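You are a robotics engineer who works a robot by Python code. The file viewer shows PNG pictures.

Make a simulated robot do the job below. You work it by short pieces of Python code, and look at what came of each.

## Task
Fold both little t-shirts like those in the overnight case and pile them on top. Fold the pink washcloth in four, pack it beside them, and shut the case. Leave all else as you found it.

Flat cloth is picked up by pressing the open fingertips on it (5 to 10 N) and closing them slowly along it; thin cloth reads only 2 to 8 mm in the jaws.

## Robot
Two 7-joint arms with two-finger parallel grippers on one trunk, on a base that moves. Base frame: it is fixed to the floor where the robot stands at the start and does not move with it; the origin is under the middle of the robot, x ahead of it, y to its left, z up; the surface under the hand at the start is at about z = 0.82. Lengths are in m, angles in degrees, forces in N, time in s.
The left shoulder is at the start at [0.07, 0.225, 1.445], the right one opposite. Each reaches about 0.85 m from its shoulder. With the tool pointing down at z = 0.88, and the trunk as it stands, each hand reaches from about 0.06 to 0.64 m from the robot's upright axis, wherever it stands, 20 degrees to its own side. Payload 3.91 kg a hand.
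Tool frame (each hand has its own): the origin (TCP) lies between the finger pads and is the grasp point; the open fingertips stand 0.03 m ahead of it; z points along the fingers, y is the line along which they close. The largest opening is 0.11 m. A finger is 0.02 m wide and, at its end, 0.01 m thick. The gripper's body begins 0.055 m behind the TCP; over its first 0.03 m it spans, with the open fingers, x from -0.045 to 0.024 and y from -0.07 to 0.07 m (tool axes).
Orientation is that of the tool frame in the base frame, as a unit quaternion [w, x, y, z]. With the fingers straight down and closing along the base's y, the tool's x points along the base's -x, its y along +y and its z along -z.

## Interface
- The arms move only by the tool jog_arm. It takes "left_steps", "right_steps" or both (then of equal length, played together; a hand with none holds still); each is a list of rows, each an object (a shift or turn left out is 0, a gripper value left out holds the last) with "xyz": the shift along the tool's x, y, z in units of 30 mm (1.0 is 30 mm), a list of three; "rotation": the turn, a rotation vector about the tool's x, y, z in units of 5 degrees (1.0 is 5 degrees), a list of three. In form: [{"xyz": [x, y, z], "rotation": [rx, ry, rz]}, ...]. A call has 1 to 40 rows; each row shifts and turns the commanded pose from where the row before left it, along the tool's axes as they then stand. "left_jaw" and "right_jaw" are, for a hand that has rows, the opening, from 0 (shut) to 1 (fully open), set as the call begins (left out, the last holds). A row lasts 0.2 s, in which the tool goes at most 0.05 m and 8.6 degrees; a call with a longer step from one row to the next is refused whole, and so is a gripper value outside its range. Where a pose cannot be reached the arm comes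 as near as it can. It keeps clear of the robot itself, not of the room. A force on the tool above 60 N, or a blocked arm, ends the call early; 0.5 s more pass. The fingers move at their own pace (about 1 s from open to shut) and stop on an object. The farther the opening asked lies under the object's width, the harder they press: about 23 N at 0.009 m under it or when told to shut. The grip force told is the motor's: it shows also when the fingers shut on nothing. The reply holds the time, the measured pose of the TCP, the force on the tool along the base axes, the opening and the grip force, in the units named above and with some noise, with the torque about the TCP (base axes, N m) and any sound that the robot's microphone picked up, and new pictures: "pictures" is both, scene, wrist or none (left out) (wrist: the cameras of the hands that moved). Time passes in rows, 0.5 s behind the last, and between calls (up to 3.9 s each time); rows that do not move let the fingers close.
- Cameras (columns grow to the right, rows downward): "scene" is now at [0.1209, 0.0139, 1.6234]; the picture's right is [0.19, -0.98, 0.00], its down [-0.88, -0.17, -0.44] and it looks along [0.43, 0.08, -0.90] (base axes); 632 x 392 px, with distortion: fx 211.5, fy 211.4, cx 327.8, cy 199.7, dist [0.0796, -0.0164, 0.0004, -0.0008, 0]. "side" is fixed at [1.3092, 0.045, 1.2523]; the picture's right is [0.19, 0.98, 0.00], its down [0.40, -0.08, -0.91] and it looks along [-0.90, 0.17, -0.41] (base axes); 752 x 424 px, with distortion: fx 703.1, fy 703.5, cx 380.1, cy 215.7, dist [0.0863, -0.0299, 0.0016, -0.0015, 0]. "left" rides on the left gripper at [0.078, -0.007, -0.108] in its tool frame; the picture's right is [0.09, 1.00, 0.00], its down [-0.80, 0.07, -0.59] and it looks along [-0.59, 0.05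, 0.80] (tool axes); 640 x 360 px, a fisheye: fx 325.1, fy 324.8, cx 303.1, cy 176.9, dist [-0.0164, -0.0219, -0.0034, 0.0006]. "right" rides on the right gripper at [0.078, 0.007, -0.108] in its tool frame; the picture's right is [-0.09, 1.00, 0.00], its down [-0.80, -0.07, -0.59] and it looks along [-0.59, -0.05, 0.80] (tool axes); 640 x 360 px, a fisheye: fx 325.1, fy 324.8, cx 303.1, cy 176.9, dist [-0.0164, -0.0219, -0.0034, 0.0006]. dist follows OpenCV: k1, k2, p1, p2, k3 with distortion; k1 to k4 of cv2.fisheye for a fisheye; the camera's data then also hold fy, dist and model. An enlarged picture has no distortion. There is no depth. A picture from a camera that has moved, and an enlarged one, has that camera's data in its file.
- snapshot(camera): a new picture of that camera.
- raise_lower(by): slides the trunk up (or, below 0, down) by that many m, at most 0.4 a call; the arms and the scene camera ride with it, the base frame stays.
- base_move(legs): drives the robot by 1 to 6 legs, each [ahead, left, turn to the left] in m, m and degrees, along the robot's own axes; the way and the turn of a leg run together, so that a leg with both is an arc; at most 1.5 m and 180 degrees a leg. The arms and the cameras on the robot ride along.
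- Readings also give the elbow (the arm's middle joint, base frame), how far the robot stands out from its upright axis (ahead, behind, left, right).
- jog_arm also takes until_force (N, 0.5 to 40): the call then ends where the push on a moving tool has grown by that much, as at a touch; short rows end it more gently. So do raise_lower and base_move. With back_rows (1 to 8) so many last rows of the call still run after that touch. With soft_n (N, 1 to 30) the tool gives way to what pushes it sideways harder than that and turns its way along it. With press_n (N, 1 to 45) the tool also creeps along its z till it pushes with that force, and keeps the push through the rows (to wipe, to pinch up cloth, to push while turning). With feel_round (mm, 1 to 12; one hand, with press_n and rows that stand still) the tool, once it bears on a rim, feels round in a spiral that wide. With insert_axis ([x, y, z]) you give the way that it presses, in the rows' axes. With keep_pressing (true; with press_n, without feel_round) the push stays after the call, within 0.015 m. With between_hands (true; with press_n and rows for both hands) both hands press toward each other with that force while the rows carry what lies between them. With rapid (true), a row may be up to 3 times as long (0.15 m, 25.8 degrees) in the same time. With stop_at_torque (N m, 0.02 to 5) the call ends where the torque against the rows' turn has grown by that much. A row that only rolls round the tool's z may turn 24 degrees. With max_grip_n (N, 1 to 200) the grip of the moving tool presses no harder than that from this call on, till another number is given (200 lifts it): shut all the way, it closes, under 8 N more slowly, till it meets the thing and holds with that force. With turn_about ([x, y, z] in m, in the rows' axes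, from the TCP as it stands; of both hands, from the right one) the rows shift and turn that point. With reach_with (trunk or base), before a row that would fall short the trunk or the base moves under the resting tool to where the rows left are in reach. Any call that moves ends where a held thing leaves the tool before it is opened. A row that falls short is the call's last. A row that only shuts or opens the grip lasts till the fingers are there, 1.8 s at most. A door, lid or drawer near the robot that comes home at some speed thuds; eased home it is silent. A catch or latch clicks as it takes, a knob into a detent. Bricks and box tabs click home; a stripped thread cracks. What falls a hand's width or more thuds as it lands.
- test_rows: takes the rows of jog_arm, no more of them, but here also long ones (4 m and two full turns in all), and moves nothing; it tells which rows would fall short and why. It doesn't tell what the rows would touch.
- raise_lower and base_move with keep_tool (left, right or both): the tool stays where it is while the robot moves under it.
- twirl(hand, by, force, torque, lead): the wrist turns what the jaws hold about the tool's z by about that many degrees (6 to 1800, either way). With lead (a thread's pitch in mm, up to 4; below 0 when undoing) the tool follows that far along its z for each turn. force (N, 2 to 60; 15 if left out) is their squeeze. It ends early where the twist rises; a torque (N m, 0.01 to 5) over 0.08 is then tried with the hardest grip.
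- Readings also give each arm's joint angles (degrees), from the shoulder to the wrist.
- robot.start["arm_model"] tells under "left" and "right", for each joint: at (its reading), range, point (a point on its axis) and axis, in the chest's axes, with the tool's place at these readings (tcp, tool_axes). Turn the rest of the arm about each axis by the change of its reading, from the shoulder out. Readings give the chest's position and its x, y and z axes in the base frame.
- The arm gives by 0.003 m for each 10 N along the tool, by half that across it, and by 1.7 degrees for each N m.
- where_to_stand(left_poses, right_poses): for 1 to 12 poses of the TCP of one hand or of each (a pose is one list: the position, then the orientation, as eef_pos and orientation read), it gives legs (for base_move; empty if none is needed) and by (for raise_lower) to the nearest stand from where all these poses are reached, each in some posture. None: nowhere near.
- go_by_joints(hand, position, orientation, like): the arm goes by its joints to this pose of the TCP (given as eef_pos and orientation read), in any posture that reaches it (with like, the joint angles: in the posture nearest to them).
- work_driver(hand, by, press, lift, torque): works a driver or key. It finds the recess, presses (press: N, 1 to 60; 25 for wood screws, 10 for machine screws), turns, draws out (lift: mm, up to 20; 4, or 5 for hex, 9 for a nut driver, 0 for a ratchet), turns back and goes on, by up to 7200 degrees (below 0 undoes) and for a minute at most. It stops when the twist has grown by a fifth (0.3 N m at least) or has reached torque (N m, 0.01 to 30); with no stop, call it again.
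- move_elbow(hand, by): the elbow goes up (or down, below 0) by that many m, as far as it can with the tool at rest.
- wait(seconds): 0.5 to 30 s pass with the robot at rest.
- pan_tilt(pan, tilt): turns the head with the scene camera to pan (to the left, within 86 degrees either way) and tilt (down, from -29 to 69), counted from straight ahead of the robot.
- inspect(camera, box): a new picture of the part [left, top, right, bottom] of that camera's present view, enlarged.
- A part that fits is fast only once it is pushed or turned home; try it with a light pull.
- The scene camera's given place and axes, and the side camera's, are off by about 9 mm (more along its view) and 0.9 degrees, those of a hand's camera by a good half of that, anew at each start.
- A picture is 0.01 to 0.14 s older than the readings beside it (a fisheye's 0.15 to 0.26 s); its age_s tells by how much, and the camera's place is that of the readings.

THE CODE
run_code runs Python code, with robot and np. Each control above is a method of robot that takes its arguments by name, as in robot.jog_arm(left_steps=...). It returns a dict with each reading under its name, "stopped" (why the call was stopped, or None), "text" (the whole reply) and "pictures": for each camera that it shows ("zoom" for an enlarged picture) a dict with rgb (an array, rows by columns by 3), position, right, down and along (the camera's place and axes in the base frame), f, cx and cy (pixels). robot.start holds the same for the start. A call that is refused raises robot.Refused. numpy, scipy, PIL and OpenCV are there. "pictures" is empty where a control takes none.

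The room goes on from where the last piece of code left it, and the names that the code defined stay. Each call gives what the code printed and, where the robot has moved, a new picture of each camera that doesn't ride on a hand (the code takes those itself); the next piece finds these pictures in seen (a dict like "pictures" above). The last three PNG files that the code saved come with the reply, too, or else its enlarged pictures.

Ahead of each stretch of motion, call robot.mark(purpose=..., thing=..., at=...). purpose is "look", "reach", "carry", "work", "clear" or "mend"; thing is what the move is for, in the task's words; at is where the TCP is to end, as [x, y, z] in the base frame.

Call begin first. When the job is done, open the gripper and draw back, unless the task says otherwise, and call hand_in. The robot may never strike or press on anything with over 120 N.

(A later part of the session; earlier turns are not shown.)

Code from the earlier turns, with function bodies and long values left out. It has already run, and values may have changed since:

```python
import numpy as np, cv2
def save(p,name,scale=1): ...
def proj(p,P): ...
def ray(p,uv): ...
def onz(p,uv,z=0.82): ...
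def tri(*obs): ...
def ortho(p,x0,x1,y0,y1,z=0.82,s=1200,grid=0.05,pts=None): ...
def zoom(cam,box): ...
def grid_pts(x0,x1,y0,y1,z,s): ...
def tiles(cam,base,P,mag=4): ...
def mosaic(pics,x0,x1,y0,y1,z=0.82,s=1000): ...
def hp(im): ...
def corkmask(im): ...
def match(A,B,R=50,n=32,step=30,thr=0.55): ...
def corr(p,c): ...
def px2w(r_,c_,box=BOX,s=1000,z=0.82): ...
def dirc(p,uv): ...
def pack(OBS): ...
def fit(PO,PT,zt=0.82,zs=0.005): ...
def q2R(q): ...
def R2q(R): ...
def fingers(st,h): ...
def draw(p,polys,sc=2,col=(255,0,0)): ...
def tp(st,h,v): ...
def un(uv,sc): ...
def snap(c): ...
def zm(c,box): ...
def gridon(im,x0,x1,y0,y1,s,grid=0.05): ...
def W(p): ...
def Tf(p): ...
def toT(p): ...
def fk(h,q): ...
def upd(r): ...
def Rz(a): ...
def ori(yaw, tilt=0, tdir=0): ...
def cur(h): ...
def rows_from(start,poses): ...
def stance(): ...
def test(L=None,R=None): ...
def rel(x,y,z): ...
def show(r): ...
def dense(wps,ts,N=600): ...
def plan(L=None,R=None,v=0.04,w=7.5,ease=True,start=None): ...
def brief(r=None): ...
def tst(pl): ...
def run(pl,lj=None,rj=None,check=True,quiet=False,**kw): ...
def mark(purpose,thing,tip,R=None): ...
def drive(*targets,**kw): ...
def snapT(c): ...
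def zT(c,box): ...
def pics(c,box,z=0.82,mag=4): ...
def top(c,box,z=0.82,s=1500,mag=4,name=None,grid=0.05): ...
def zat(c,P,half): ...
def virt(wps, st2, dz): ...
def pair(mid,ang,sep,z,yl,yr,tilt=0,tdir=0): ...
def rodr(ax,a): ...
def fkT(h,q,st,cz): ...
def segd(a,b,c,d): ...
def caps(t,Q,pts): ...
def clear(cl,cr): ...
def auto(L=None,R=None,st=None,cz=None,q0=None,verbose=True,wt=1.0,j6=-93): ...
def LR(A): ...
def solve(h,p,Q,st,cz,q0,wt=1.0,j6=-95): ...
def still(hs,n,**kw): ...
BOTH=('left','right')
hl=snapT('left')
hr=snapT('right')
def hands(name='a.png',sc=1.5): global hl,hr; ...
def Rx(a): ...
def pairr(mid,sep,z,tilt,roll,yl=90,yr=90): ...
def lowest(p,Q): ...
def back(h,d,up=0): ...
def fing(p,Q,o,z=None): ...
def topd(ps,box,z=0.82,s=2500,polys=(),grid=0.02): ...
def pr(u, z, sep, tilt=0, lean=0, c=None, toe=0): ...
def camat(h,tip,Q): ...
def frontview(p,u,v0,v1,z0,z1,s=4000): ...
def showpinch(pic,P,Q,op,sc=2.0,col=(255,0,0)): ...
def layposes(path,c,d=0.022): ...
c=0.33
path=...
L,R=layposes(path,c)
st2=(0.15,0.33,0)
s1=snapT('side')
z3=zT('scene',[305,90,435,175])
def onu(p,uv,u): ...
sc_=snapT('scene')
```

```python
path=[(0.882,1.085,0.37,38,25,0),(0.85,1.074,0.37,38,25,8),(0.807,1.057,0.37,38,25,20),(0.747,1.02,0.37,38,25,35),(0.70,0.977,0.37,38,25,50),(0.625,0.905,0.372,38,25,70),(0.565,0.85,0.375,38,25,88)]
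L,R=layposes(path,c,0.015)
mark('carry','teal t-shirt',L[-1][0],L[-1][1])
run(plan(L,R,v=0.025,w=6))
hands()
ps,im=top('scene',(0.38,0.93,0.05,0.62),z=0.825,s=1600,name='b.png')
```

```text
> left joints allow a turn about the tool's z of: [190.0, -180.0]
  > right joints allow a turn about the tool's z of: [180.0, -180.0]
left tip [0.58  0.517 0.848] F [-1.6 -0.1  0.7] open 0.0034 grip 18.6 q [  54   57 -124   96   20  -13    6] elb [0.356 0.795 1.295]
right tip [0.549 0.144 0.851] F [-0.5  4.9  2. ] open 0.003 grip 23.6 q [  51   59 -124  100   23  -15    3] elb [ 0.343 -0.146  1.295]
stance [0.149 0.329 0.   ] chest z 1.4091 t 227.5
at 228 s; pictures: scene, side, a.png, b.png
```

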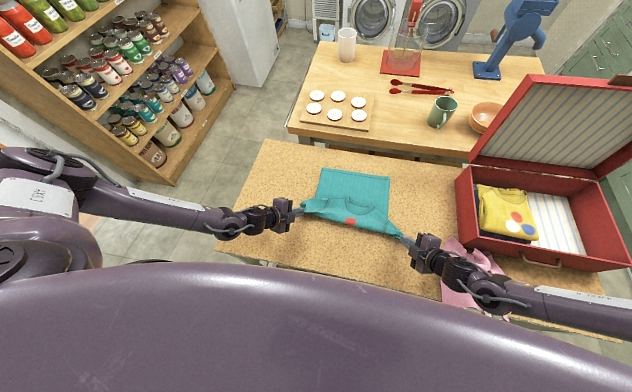

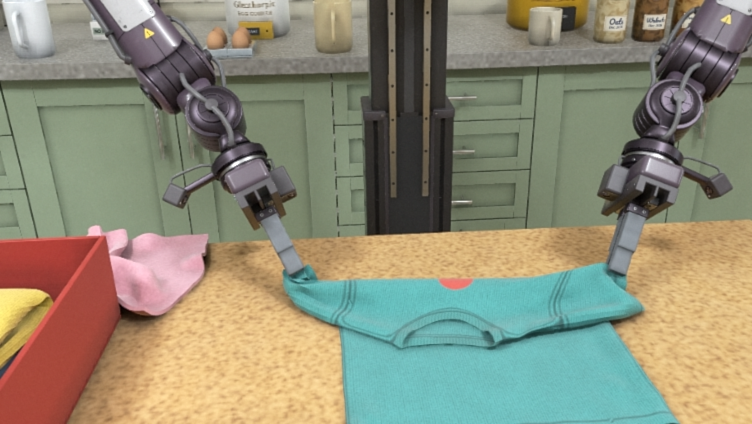

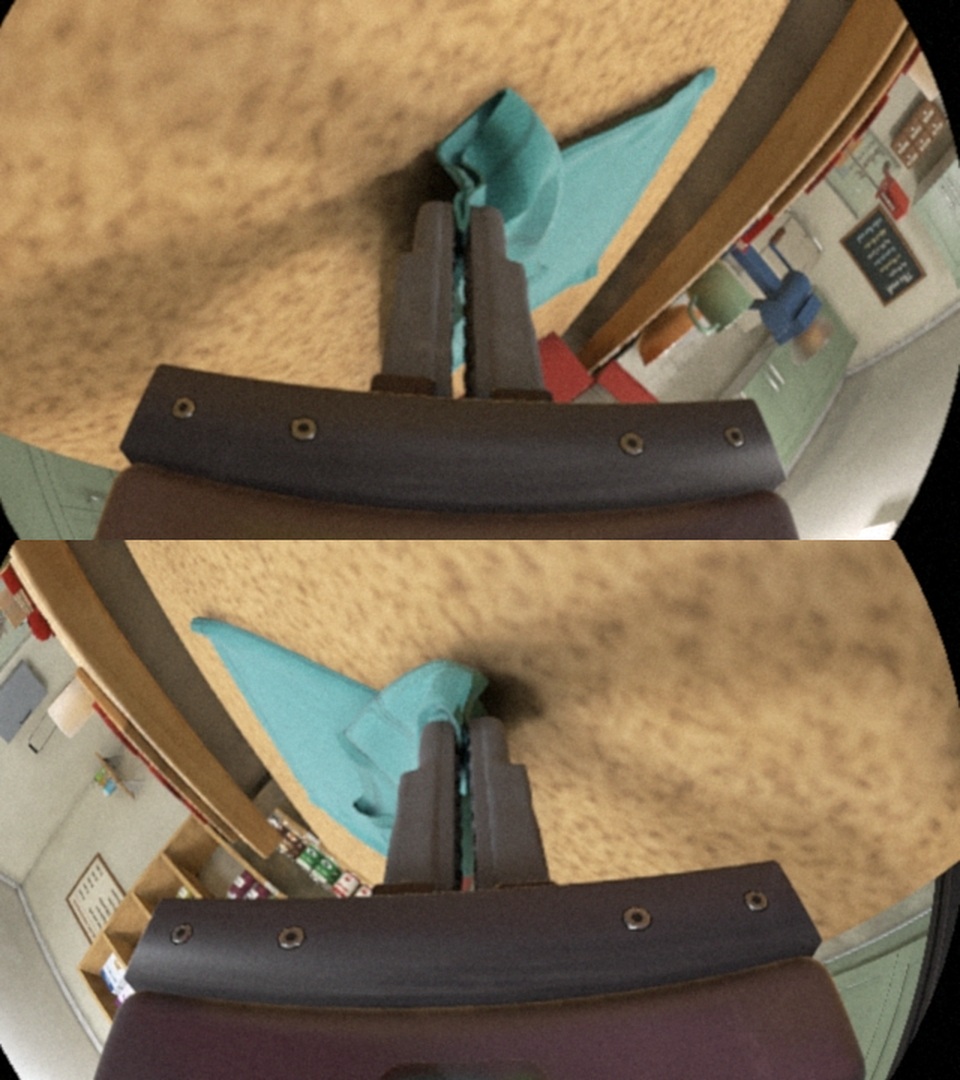

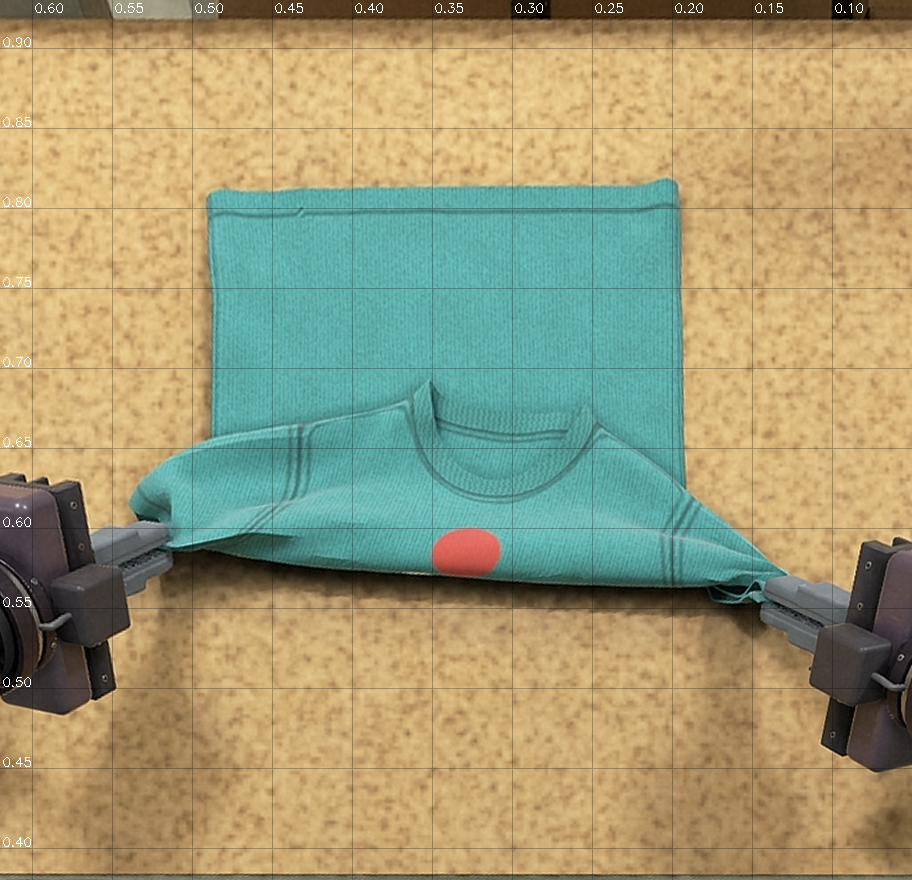

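```python
mark('clear','teal t-shirt',np.array([0.62,0.46,0.90]),ori(-90))
still(BOTH,2,left_jaw=0.33,right_jaw=0.33)
QL=ori(-80,8,-90); QR=ori(62,8,90)
L=[back('left',0.025,0.012),(np.array([0.645,0.445,0.895]),QL)]
R=[back('right',0.025,0.012),(np.array([0.612,0.185,0.895]),QR)]
mark('reach','teal t-shirt',L[-1][0],QL)
run(plan(L,R,v=0.035,w=7))
hands()
ps,im=top('scene',(0.48,0.85,0.08,0.6),z=0.83,s=2000,name='b.png')
z1=zT('side',[260,240,680,400]); save(z1,'c.png',1.6)
```

```text
> left joints allow a turn about the tool's z of: [190.0, -180.0]
  > right joints allow a turn about the tool's z of: [180.0, -180.0]
left tip [0.58  0.517 0.848] F [-1.8  0.2  1. ] open 0.0365 grip 0.0 q [  54   57 -124   96   20  -13    6] elb [0.356 0.795 1.295]
right tip [0.549 0.144 0.852] F [-0.8  4.3  2. ] open 0.0361 grip 0.0 q [  51   59 -124  100   23  -15    3] elb [ 0.343 -0.146  1.296]
stance [0.149 0.329 0.   ] chest z 1.4091 t 229.1
  > left joints allow a turn about the tool's z of: [250.0, -130.0]
  > right joints allow a turn about the tool's z of: [110.0, -270.0]
left tip [0.645 0.444 0.896] F [-1.   1.4  0.3] open 0.0365 grip 0.1 q [  73   28 -108   77  -56   -4   58] elb [0.479 0.68  1.325]
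right tip [0.612 0.185 0.895] F [-1.8 -0.2  1.4] open 0.0361 grip 0.1 q [  67   37 -100   86  -59  -11   73] elb [ 0.449 -0.063  1.309]
stance [0.149 0.329 0.   ] chest z 1.4088 t 232.5
at 232 s; pictures: scene, side, a.png, b.png, c.png
```

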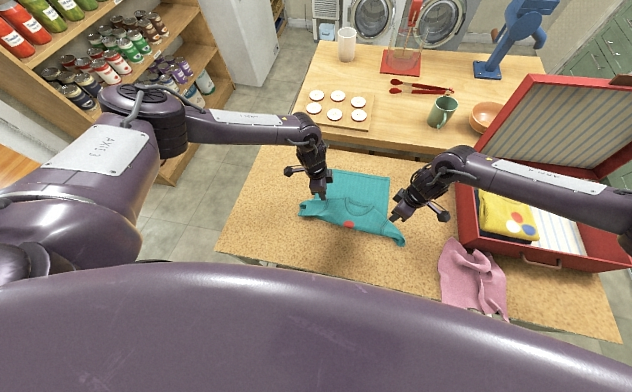

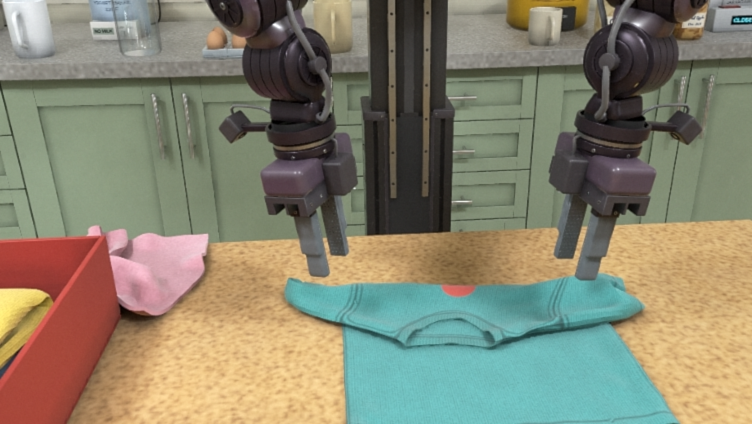

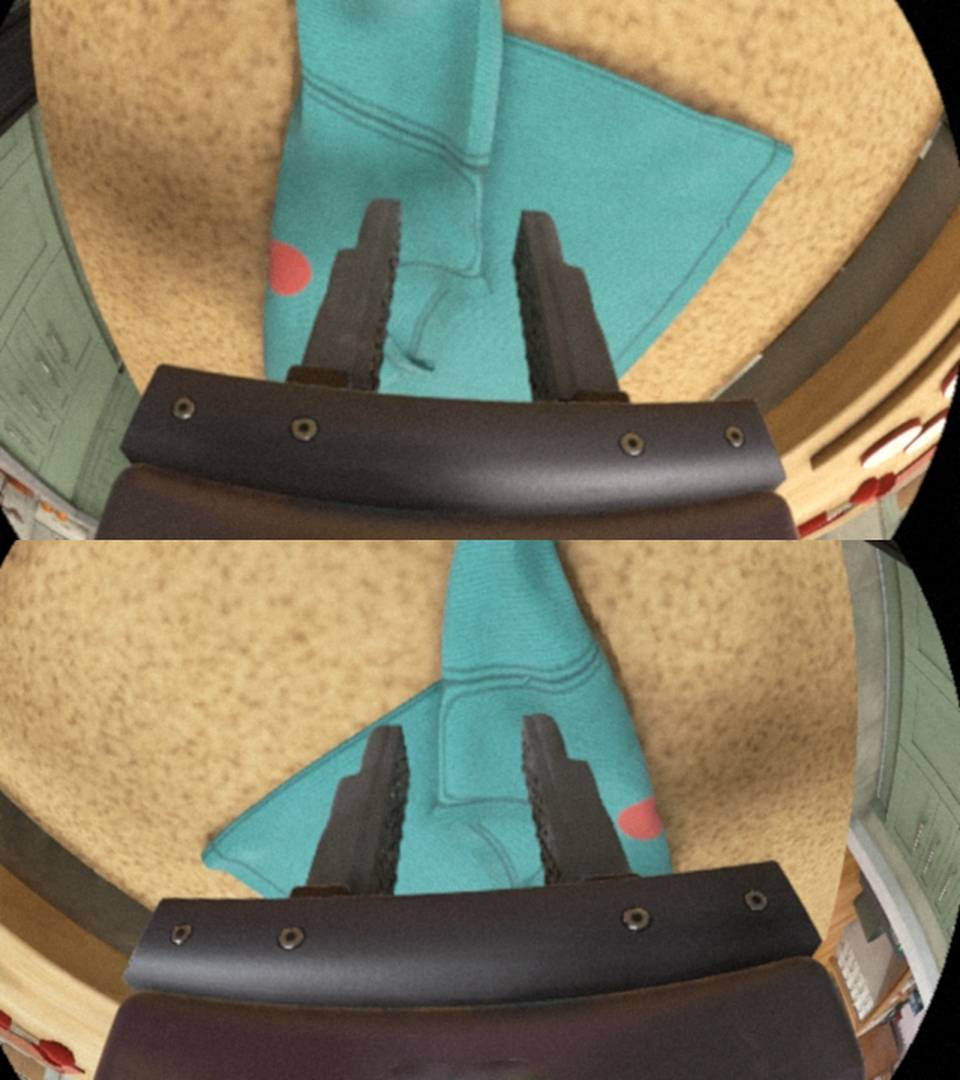

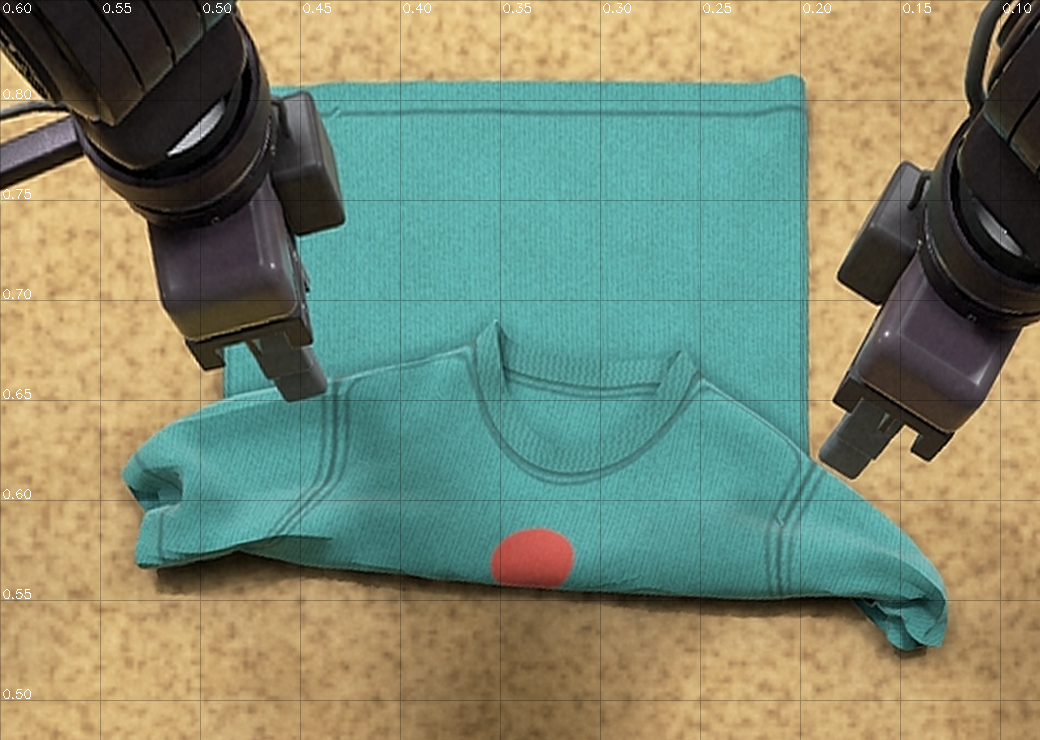

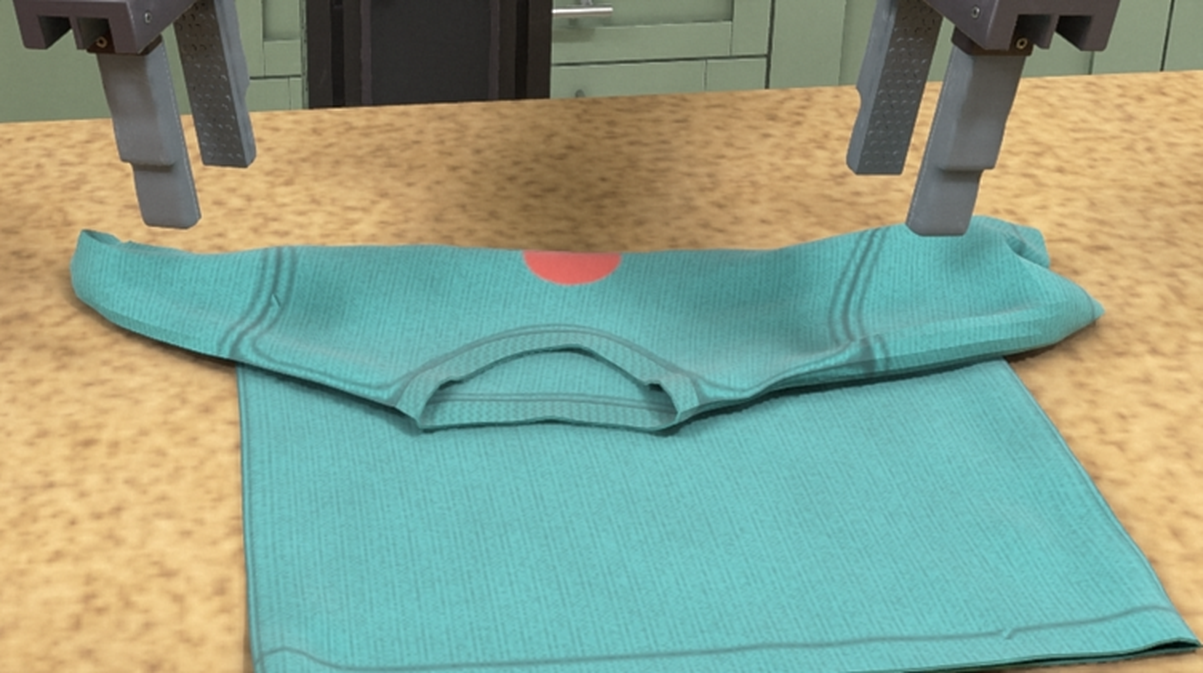

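```python
QL=ori(-80,6,10); QR=ori(53,0,0)
PL=np.array([0.6435,0.453,0.829]); PR=np.array([0.597,0.182,0.827])
mark('reach','teal t-shirt',PL,QL)
run(plan([(PL+np.array([-0.002,0,0.025]),QL),(PL,QL)],[(PR+np.array([0,0,0.025]),QR),(PR,QR)],v=0.02),lj=0.3,rj=0.3,quiet=True)
mark('work','teal t-shirt',PL,QL)
still(BOTH,5,press_n=6)
hands()
```

```text
> left joints allow a turn about the tool's z of: [250.0, -270.0]
  > right joints allow a turn about the tool's z of: [250.0, -280.0]
left tip [0.644 0.453 0.826] F [-1.5  0.5  4.6] open 0.0327 grip 0.3 q [  67   21 -114   69  -50  -14   59] elb [0.481 0.642 1.292]
right tip [0.597 0.182 0.825] F [0.1 0.3 6.6] open 0.0331 grip 0.1 q [  60   28 -102   74  -57  -18   81] elb [ 0.455 -0.022  1.271]
stance [0.149 0.329 0.   ] chest z 1.409 t 235.0
at 235 s; pictures: scene, side, a.png
```

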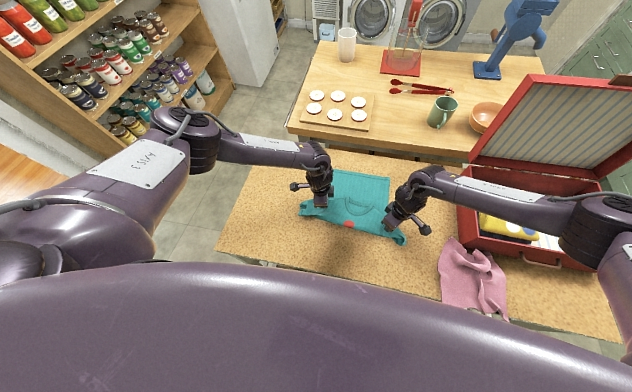

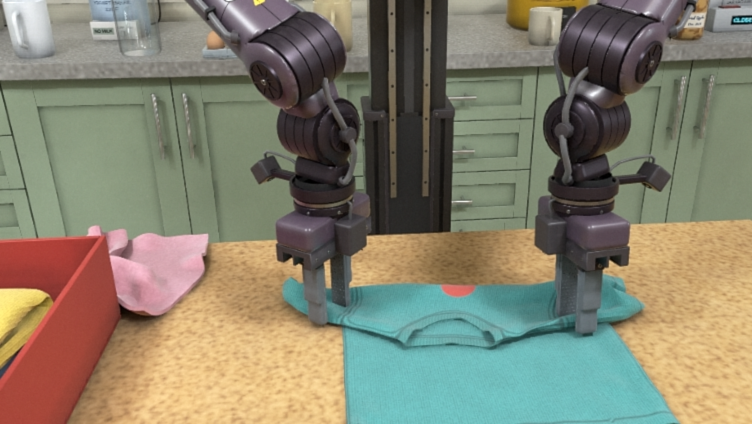

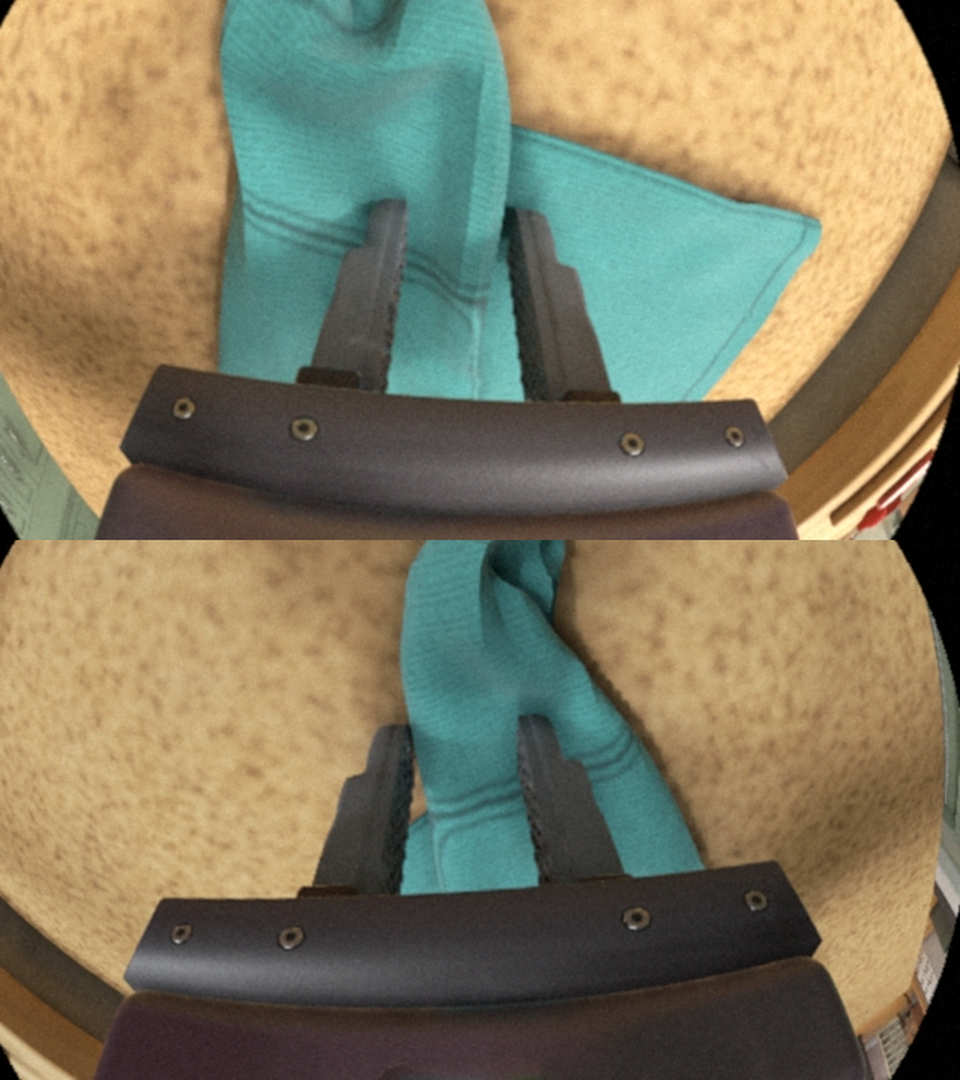

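```python
still(BOTH,7,left_jaw=0,right_jaw=0,max_grip_n=25)
L=[(np.array([0.635,0.456,0.86]),ori(-84,8,0))]; R=[(np.array([0.595,0.185,0.86]),ori(60,5,0))]
mark('work','teal t-shirt',L[-1][0],L[-1][1])
run(plan(L,R,v=0.02))
hands()
```

```text
> left joints allow a turn about the tool's z of: [250.0, -270.0]
  > right joints allow a turn about the tool's z of: [250.0, -280.0]
left tip [0.644 0.453 0.826] F [-1.3  1.   2.2] open 0.003 grip 23.0 q [  67   21 -114   69  -50  -14   59] elb [0.481 0.642 1.291]
right tip [0.597 0.182 0.826] F [-0.7 -0.1  4.6] open 0.0049 grip 3.5 q [  60   28 -102   74  -58  -18   81] elb [ 0.456 -0.021  1.271]
stance [0.149 0.329 0.   ] chest z 1.4089 t 241.7
  > left joints allow a turn about the tool's z of: [250.0, -280.0]
  > right joints allow a turn about the tool's z of: [270.0, -270.0]
left tip [0.635 0.456 0.86 ] F [-0.2  1.5  0.8] open 0.003 grip 22.7 q [  71   26 -113   80  -51  -18   59] elb [0.479 0.668 1.312]
right tip [0.595 0.184 0.859] F [-0.6  0.2  0.1] open 0.0046 grip 2.5 q [  63   34 -103   87  -57  -24   79] elb [ 0.451 -0.047  1.288]
stance [0.149 0.329 0.   ] chest z 1.4089 t 243.0
at 244 s; pictures: scene, side, a.png
```

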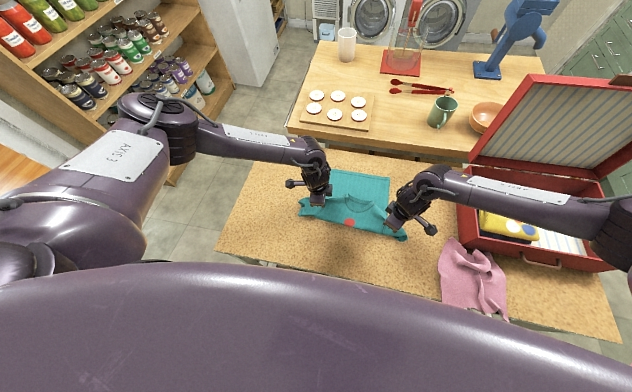

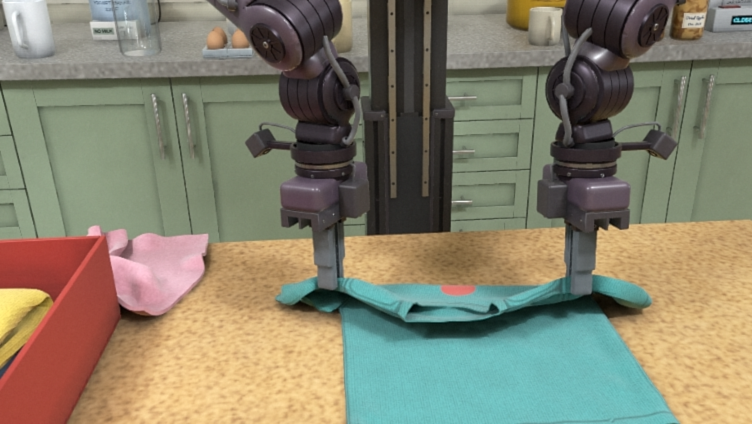

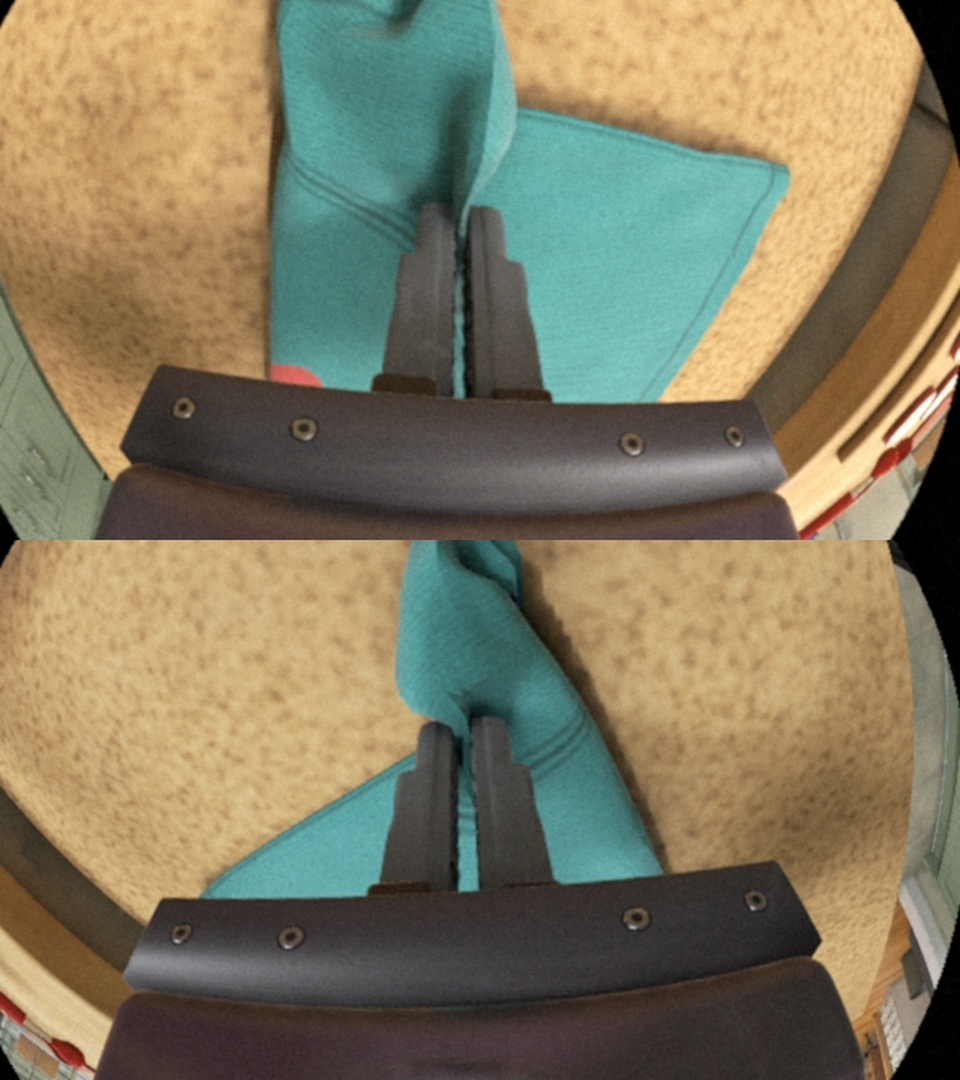

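```python
L=[(np.array([0.60,0.468,0.905]),ori(-92,22,0)),(np.array([0.55,0.48,0.915]),ori(-100,38,0)),(np.array([0.50,0.485,0.885]),ori(-106,48,0)),(np.array([0.472,0.485,0.85]),ori(-108,52,0))]
R=[(np.array([0.578,0.19,0.90]),ori(78,20,0)),(np.array([0.543,0.197,0.912]),ori(92,38,0)),(np.array([0.50,0.20,0.885]),ori(102,48,0)),(np.array([0.472,0.20,0.85]),ori(108,52,0))]
print(lowest(*L[-1]),lowest(*R[-1]))
pl=plan(L,R,v=0.02,w=6); print(tst(pl))
mark('work','teal t-shirt',L[-1][0],L[-1][1])
run(pl)
hands()
ps,im=top('scene',(0.36,0.86,0.06,0.62),z=0.828,s=1800,name='b.png')
```

```text
0.943834326594003 0.943834326594003
every row is in reach
  > left joints allow a turn about the tool's z of: [120.0, -240.0]
  > right joints allow a turn about the tool's z of: [290.0, -110.0]
left tip [0.471 0.485 0.85 ] F [-1.8 -1.4  0.6] open 0.003 grip 23.0 q [  34   33 -137   95   84  -54  -52] elb [0.354 0.703 1.187]
right tip [0.472 0.2   0.85 ] F [-2.1  4.6  1. ] open 0.0034 grip 23.2 q [  30   30 -130   94   84  -54  -57] elb [ 0.341 -0.034  1.171]
stance [0.149 0.329 0.   ] chest z 1.4091 t 247.8
at 249 s; pictures: scene, side, a.png, b.png
```

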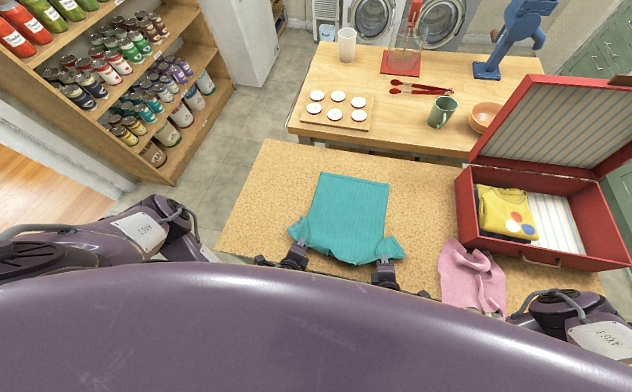

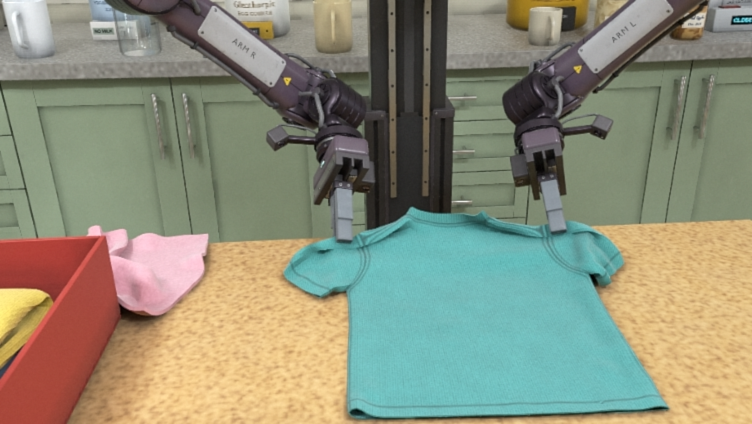

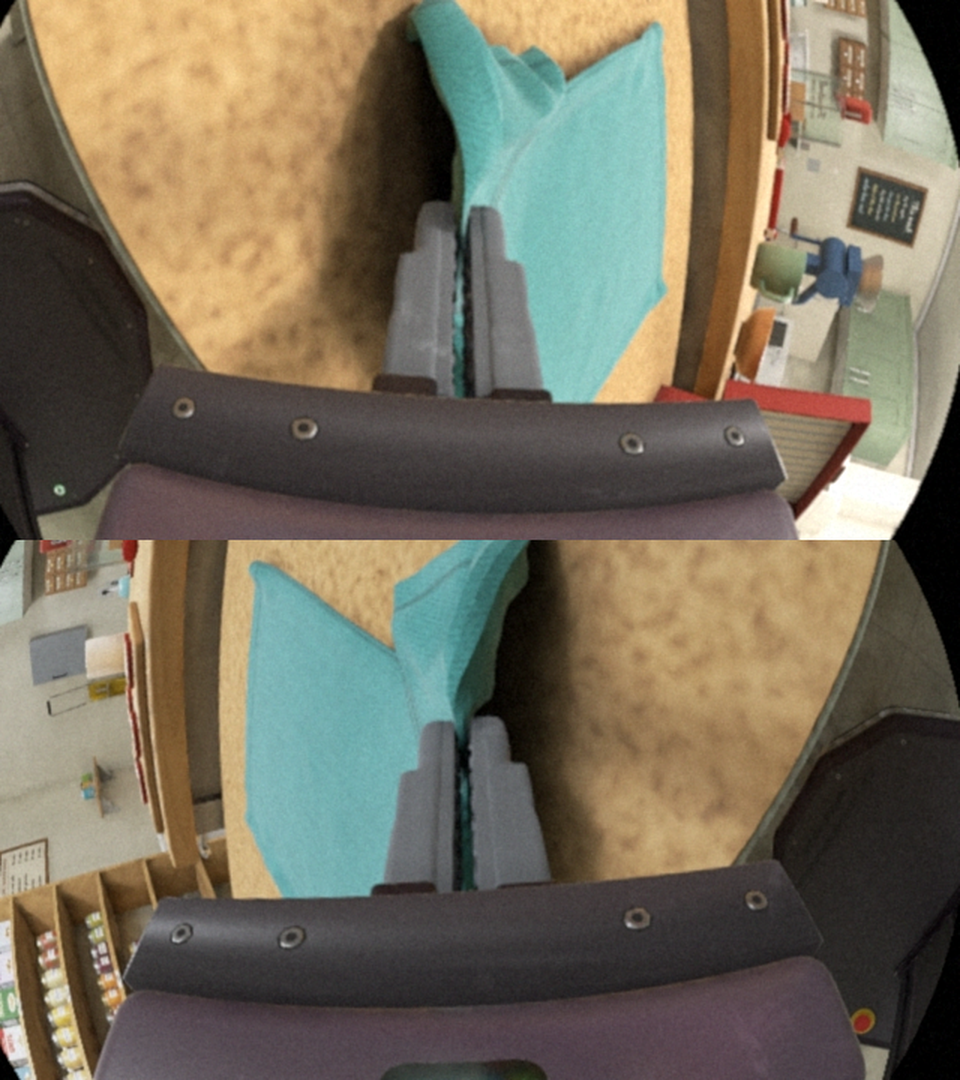

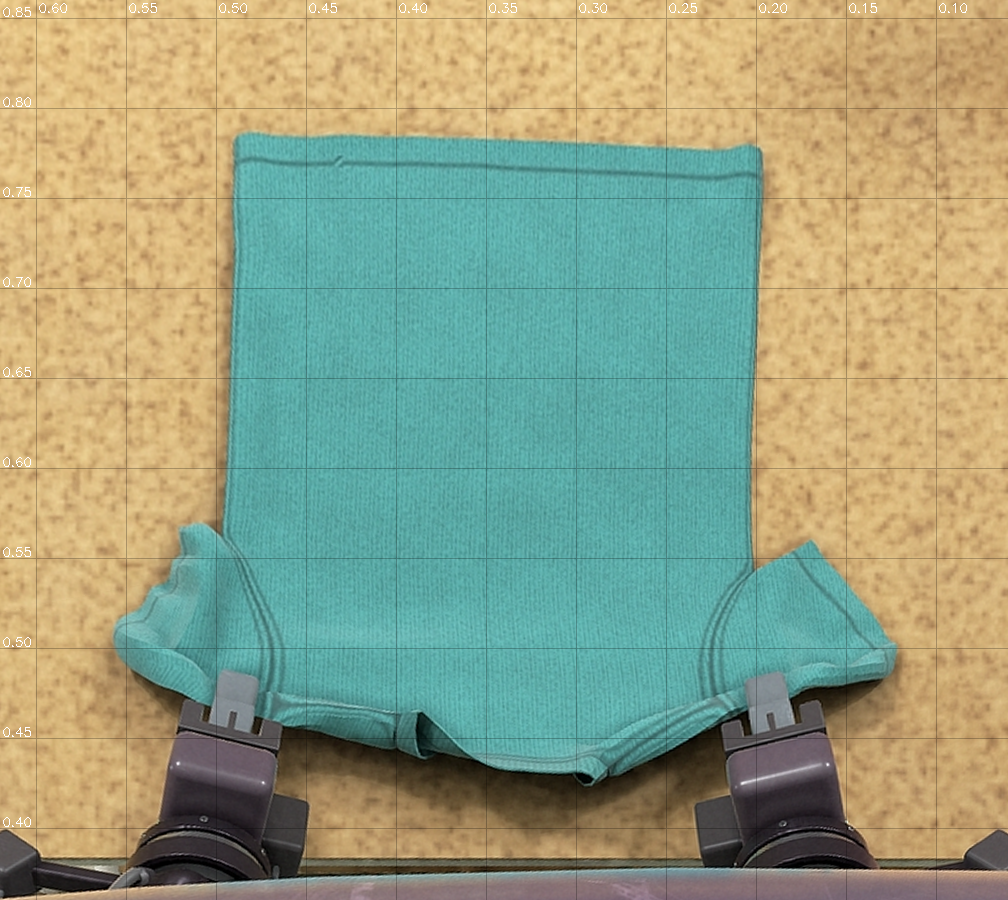

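```python
L=[(np.array([0.464,0.485,0.842]),ori(-106,60,0))]; R=[(np.array([0.472,0.202,0.842]),ori(106,60,0))]
print(tst(plan(L,R)))
z1=zT('side',[270,190,640,330]); save(z1,'c.png',1.6)
```

```text
every row is in reach
at 249 s; pictures: scene, side, c.png
```

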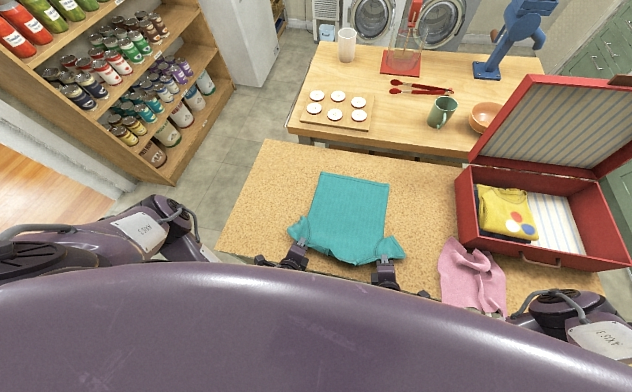

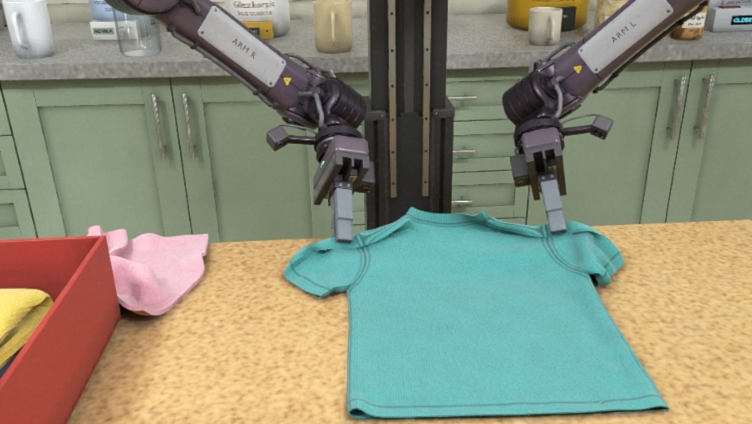

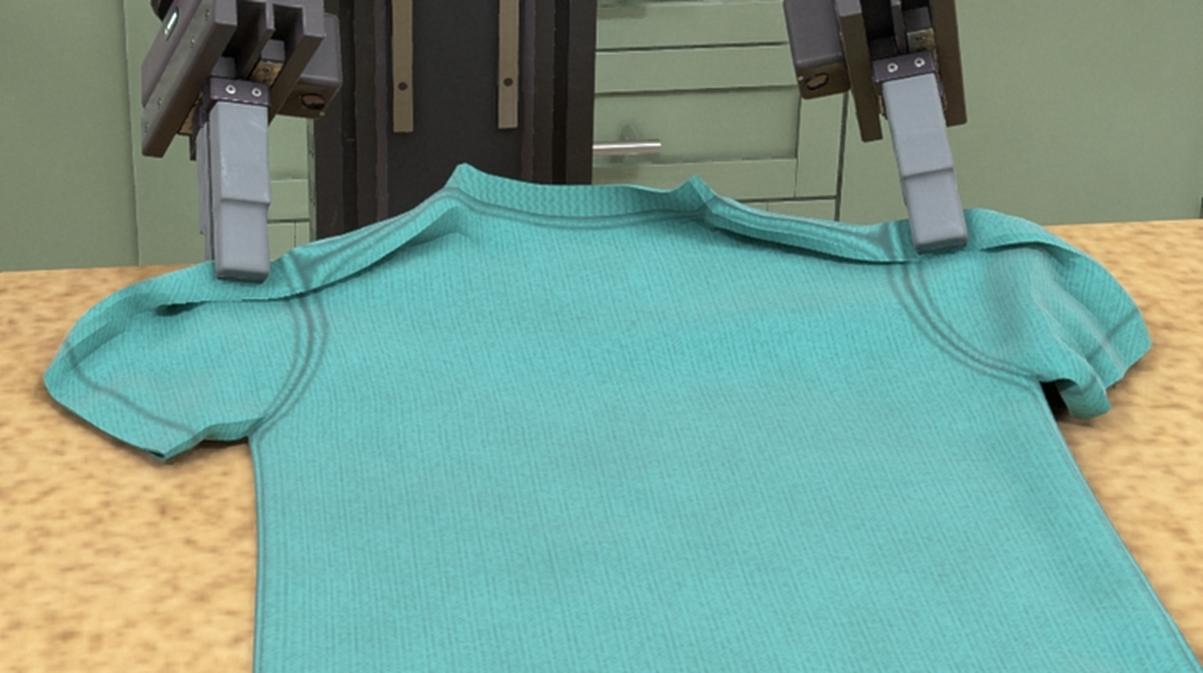

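```python
L=[(np.array([0.463,0.485,0.84]),ori(-106,57,0))]; R=[(np.array([0.472,0.202,0.84]),ori(106,57,0))]
mark('work','teal t-shirt',L[-1][0],L[-1][1])
run(plan(L,R,v=0.01),quiet=True)
mark('clear','teal t-shirt',np.array([0.44,0.485,0.92]),ori(-90,30))
still(BOTH,2,left_jaw=0.25,right_jaw=0.25)
L=[back('left',0.035,-0.008),(np.array([0.41,0.49,0.885]),ori(-100,42,0)),(np.array([0.44,0.50,0.94]),ori(-80,30,0))]
R=[back('right',0.035,-0.008),(np.array([0.42,0.195,0.885]),ori(100,42,0)),(np.array([0.45,0.17,0.94]),ori(80,30,0))]
print(lowest(*L[0]),lowest(*R[0]))
run(plan(L,R,v=0.03,w=7))
ps,im=top('scene',(0.36,0.86,0.06,0.62),z=0.826,s=1800,name='b.png')
z1=zT('side',[270,190,640,330]); save(z1,'c.png',1.6)
```

```text
> left joints allow a turn about the tool's z of: [110.0, -240.0]
  > right joints allow a turn about the tool's z of: [280.0, -110.0]
left tip [0.463 0.486 0.84 ] F [-1.6 -0.9  2.8] open 0.0266 grip 0.0 q [  21   34 -122   89   84  -42  -56] elb [0.299 0.708 1.164]
right tip [0.472 0.202 0.841] F [-2.3  4.   2.4] open 0.027 grip 0.1 q [  20   30 -121   87   84  -44  -58] elb [ 0.304 -0.032  1.153]
stance [0.149 0.329 0.   ] chest z 1.4083 t 251.2
0.9433433836205819 0.9439720172797932
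  > left joints allow a turn about the tool's z of: [200.0, -270.0]
  > right joints allow a turn about the tool's z of: [260.0, -270.0]
left tip [0.441 0.5   0.94 ] F [-2.5  0.7  0.2] open 0.027 grip 0.1 q [ 11  64 -89 132  41 -62 -29] elb [0.248 0.812 1.259]
right tip [0.45  0.17  0.939] F [-2.   2.1 -0.2] open 0.0274 grip 0.1 q [  2  58 -78 131  43 -64 -36] elb [ 0.231 -0.141  1.233]
stance [0.149 0.329 0.   ] chest z 1.4081 t 253.3
at 253 s; pictures: scene, side, b.png, c.png
```

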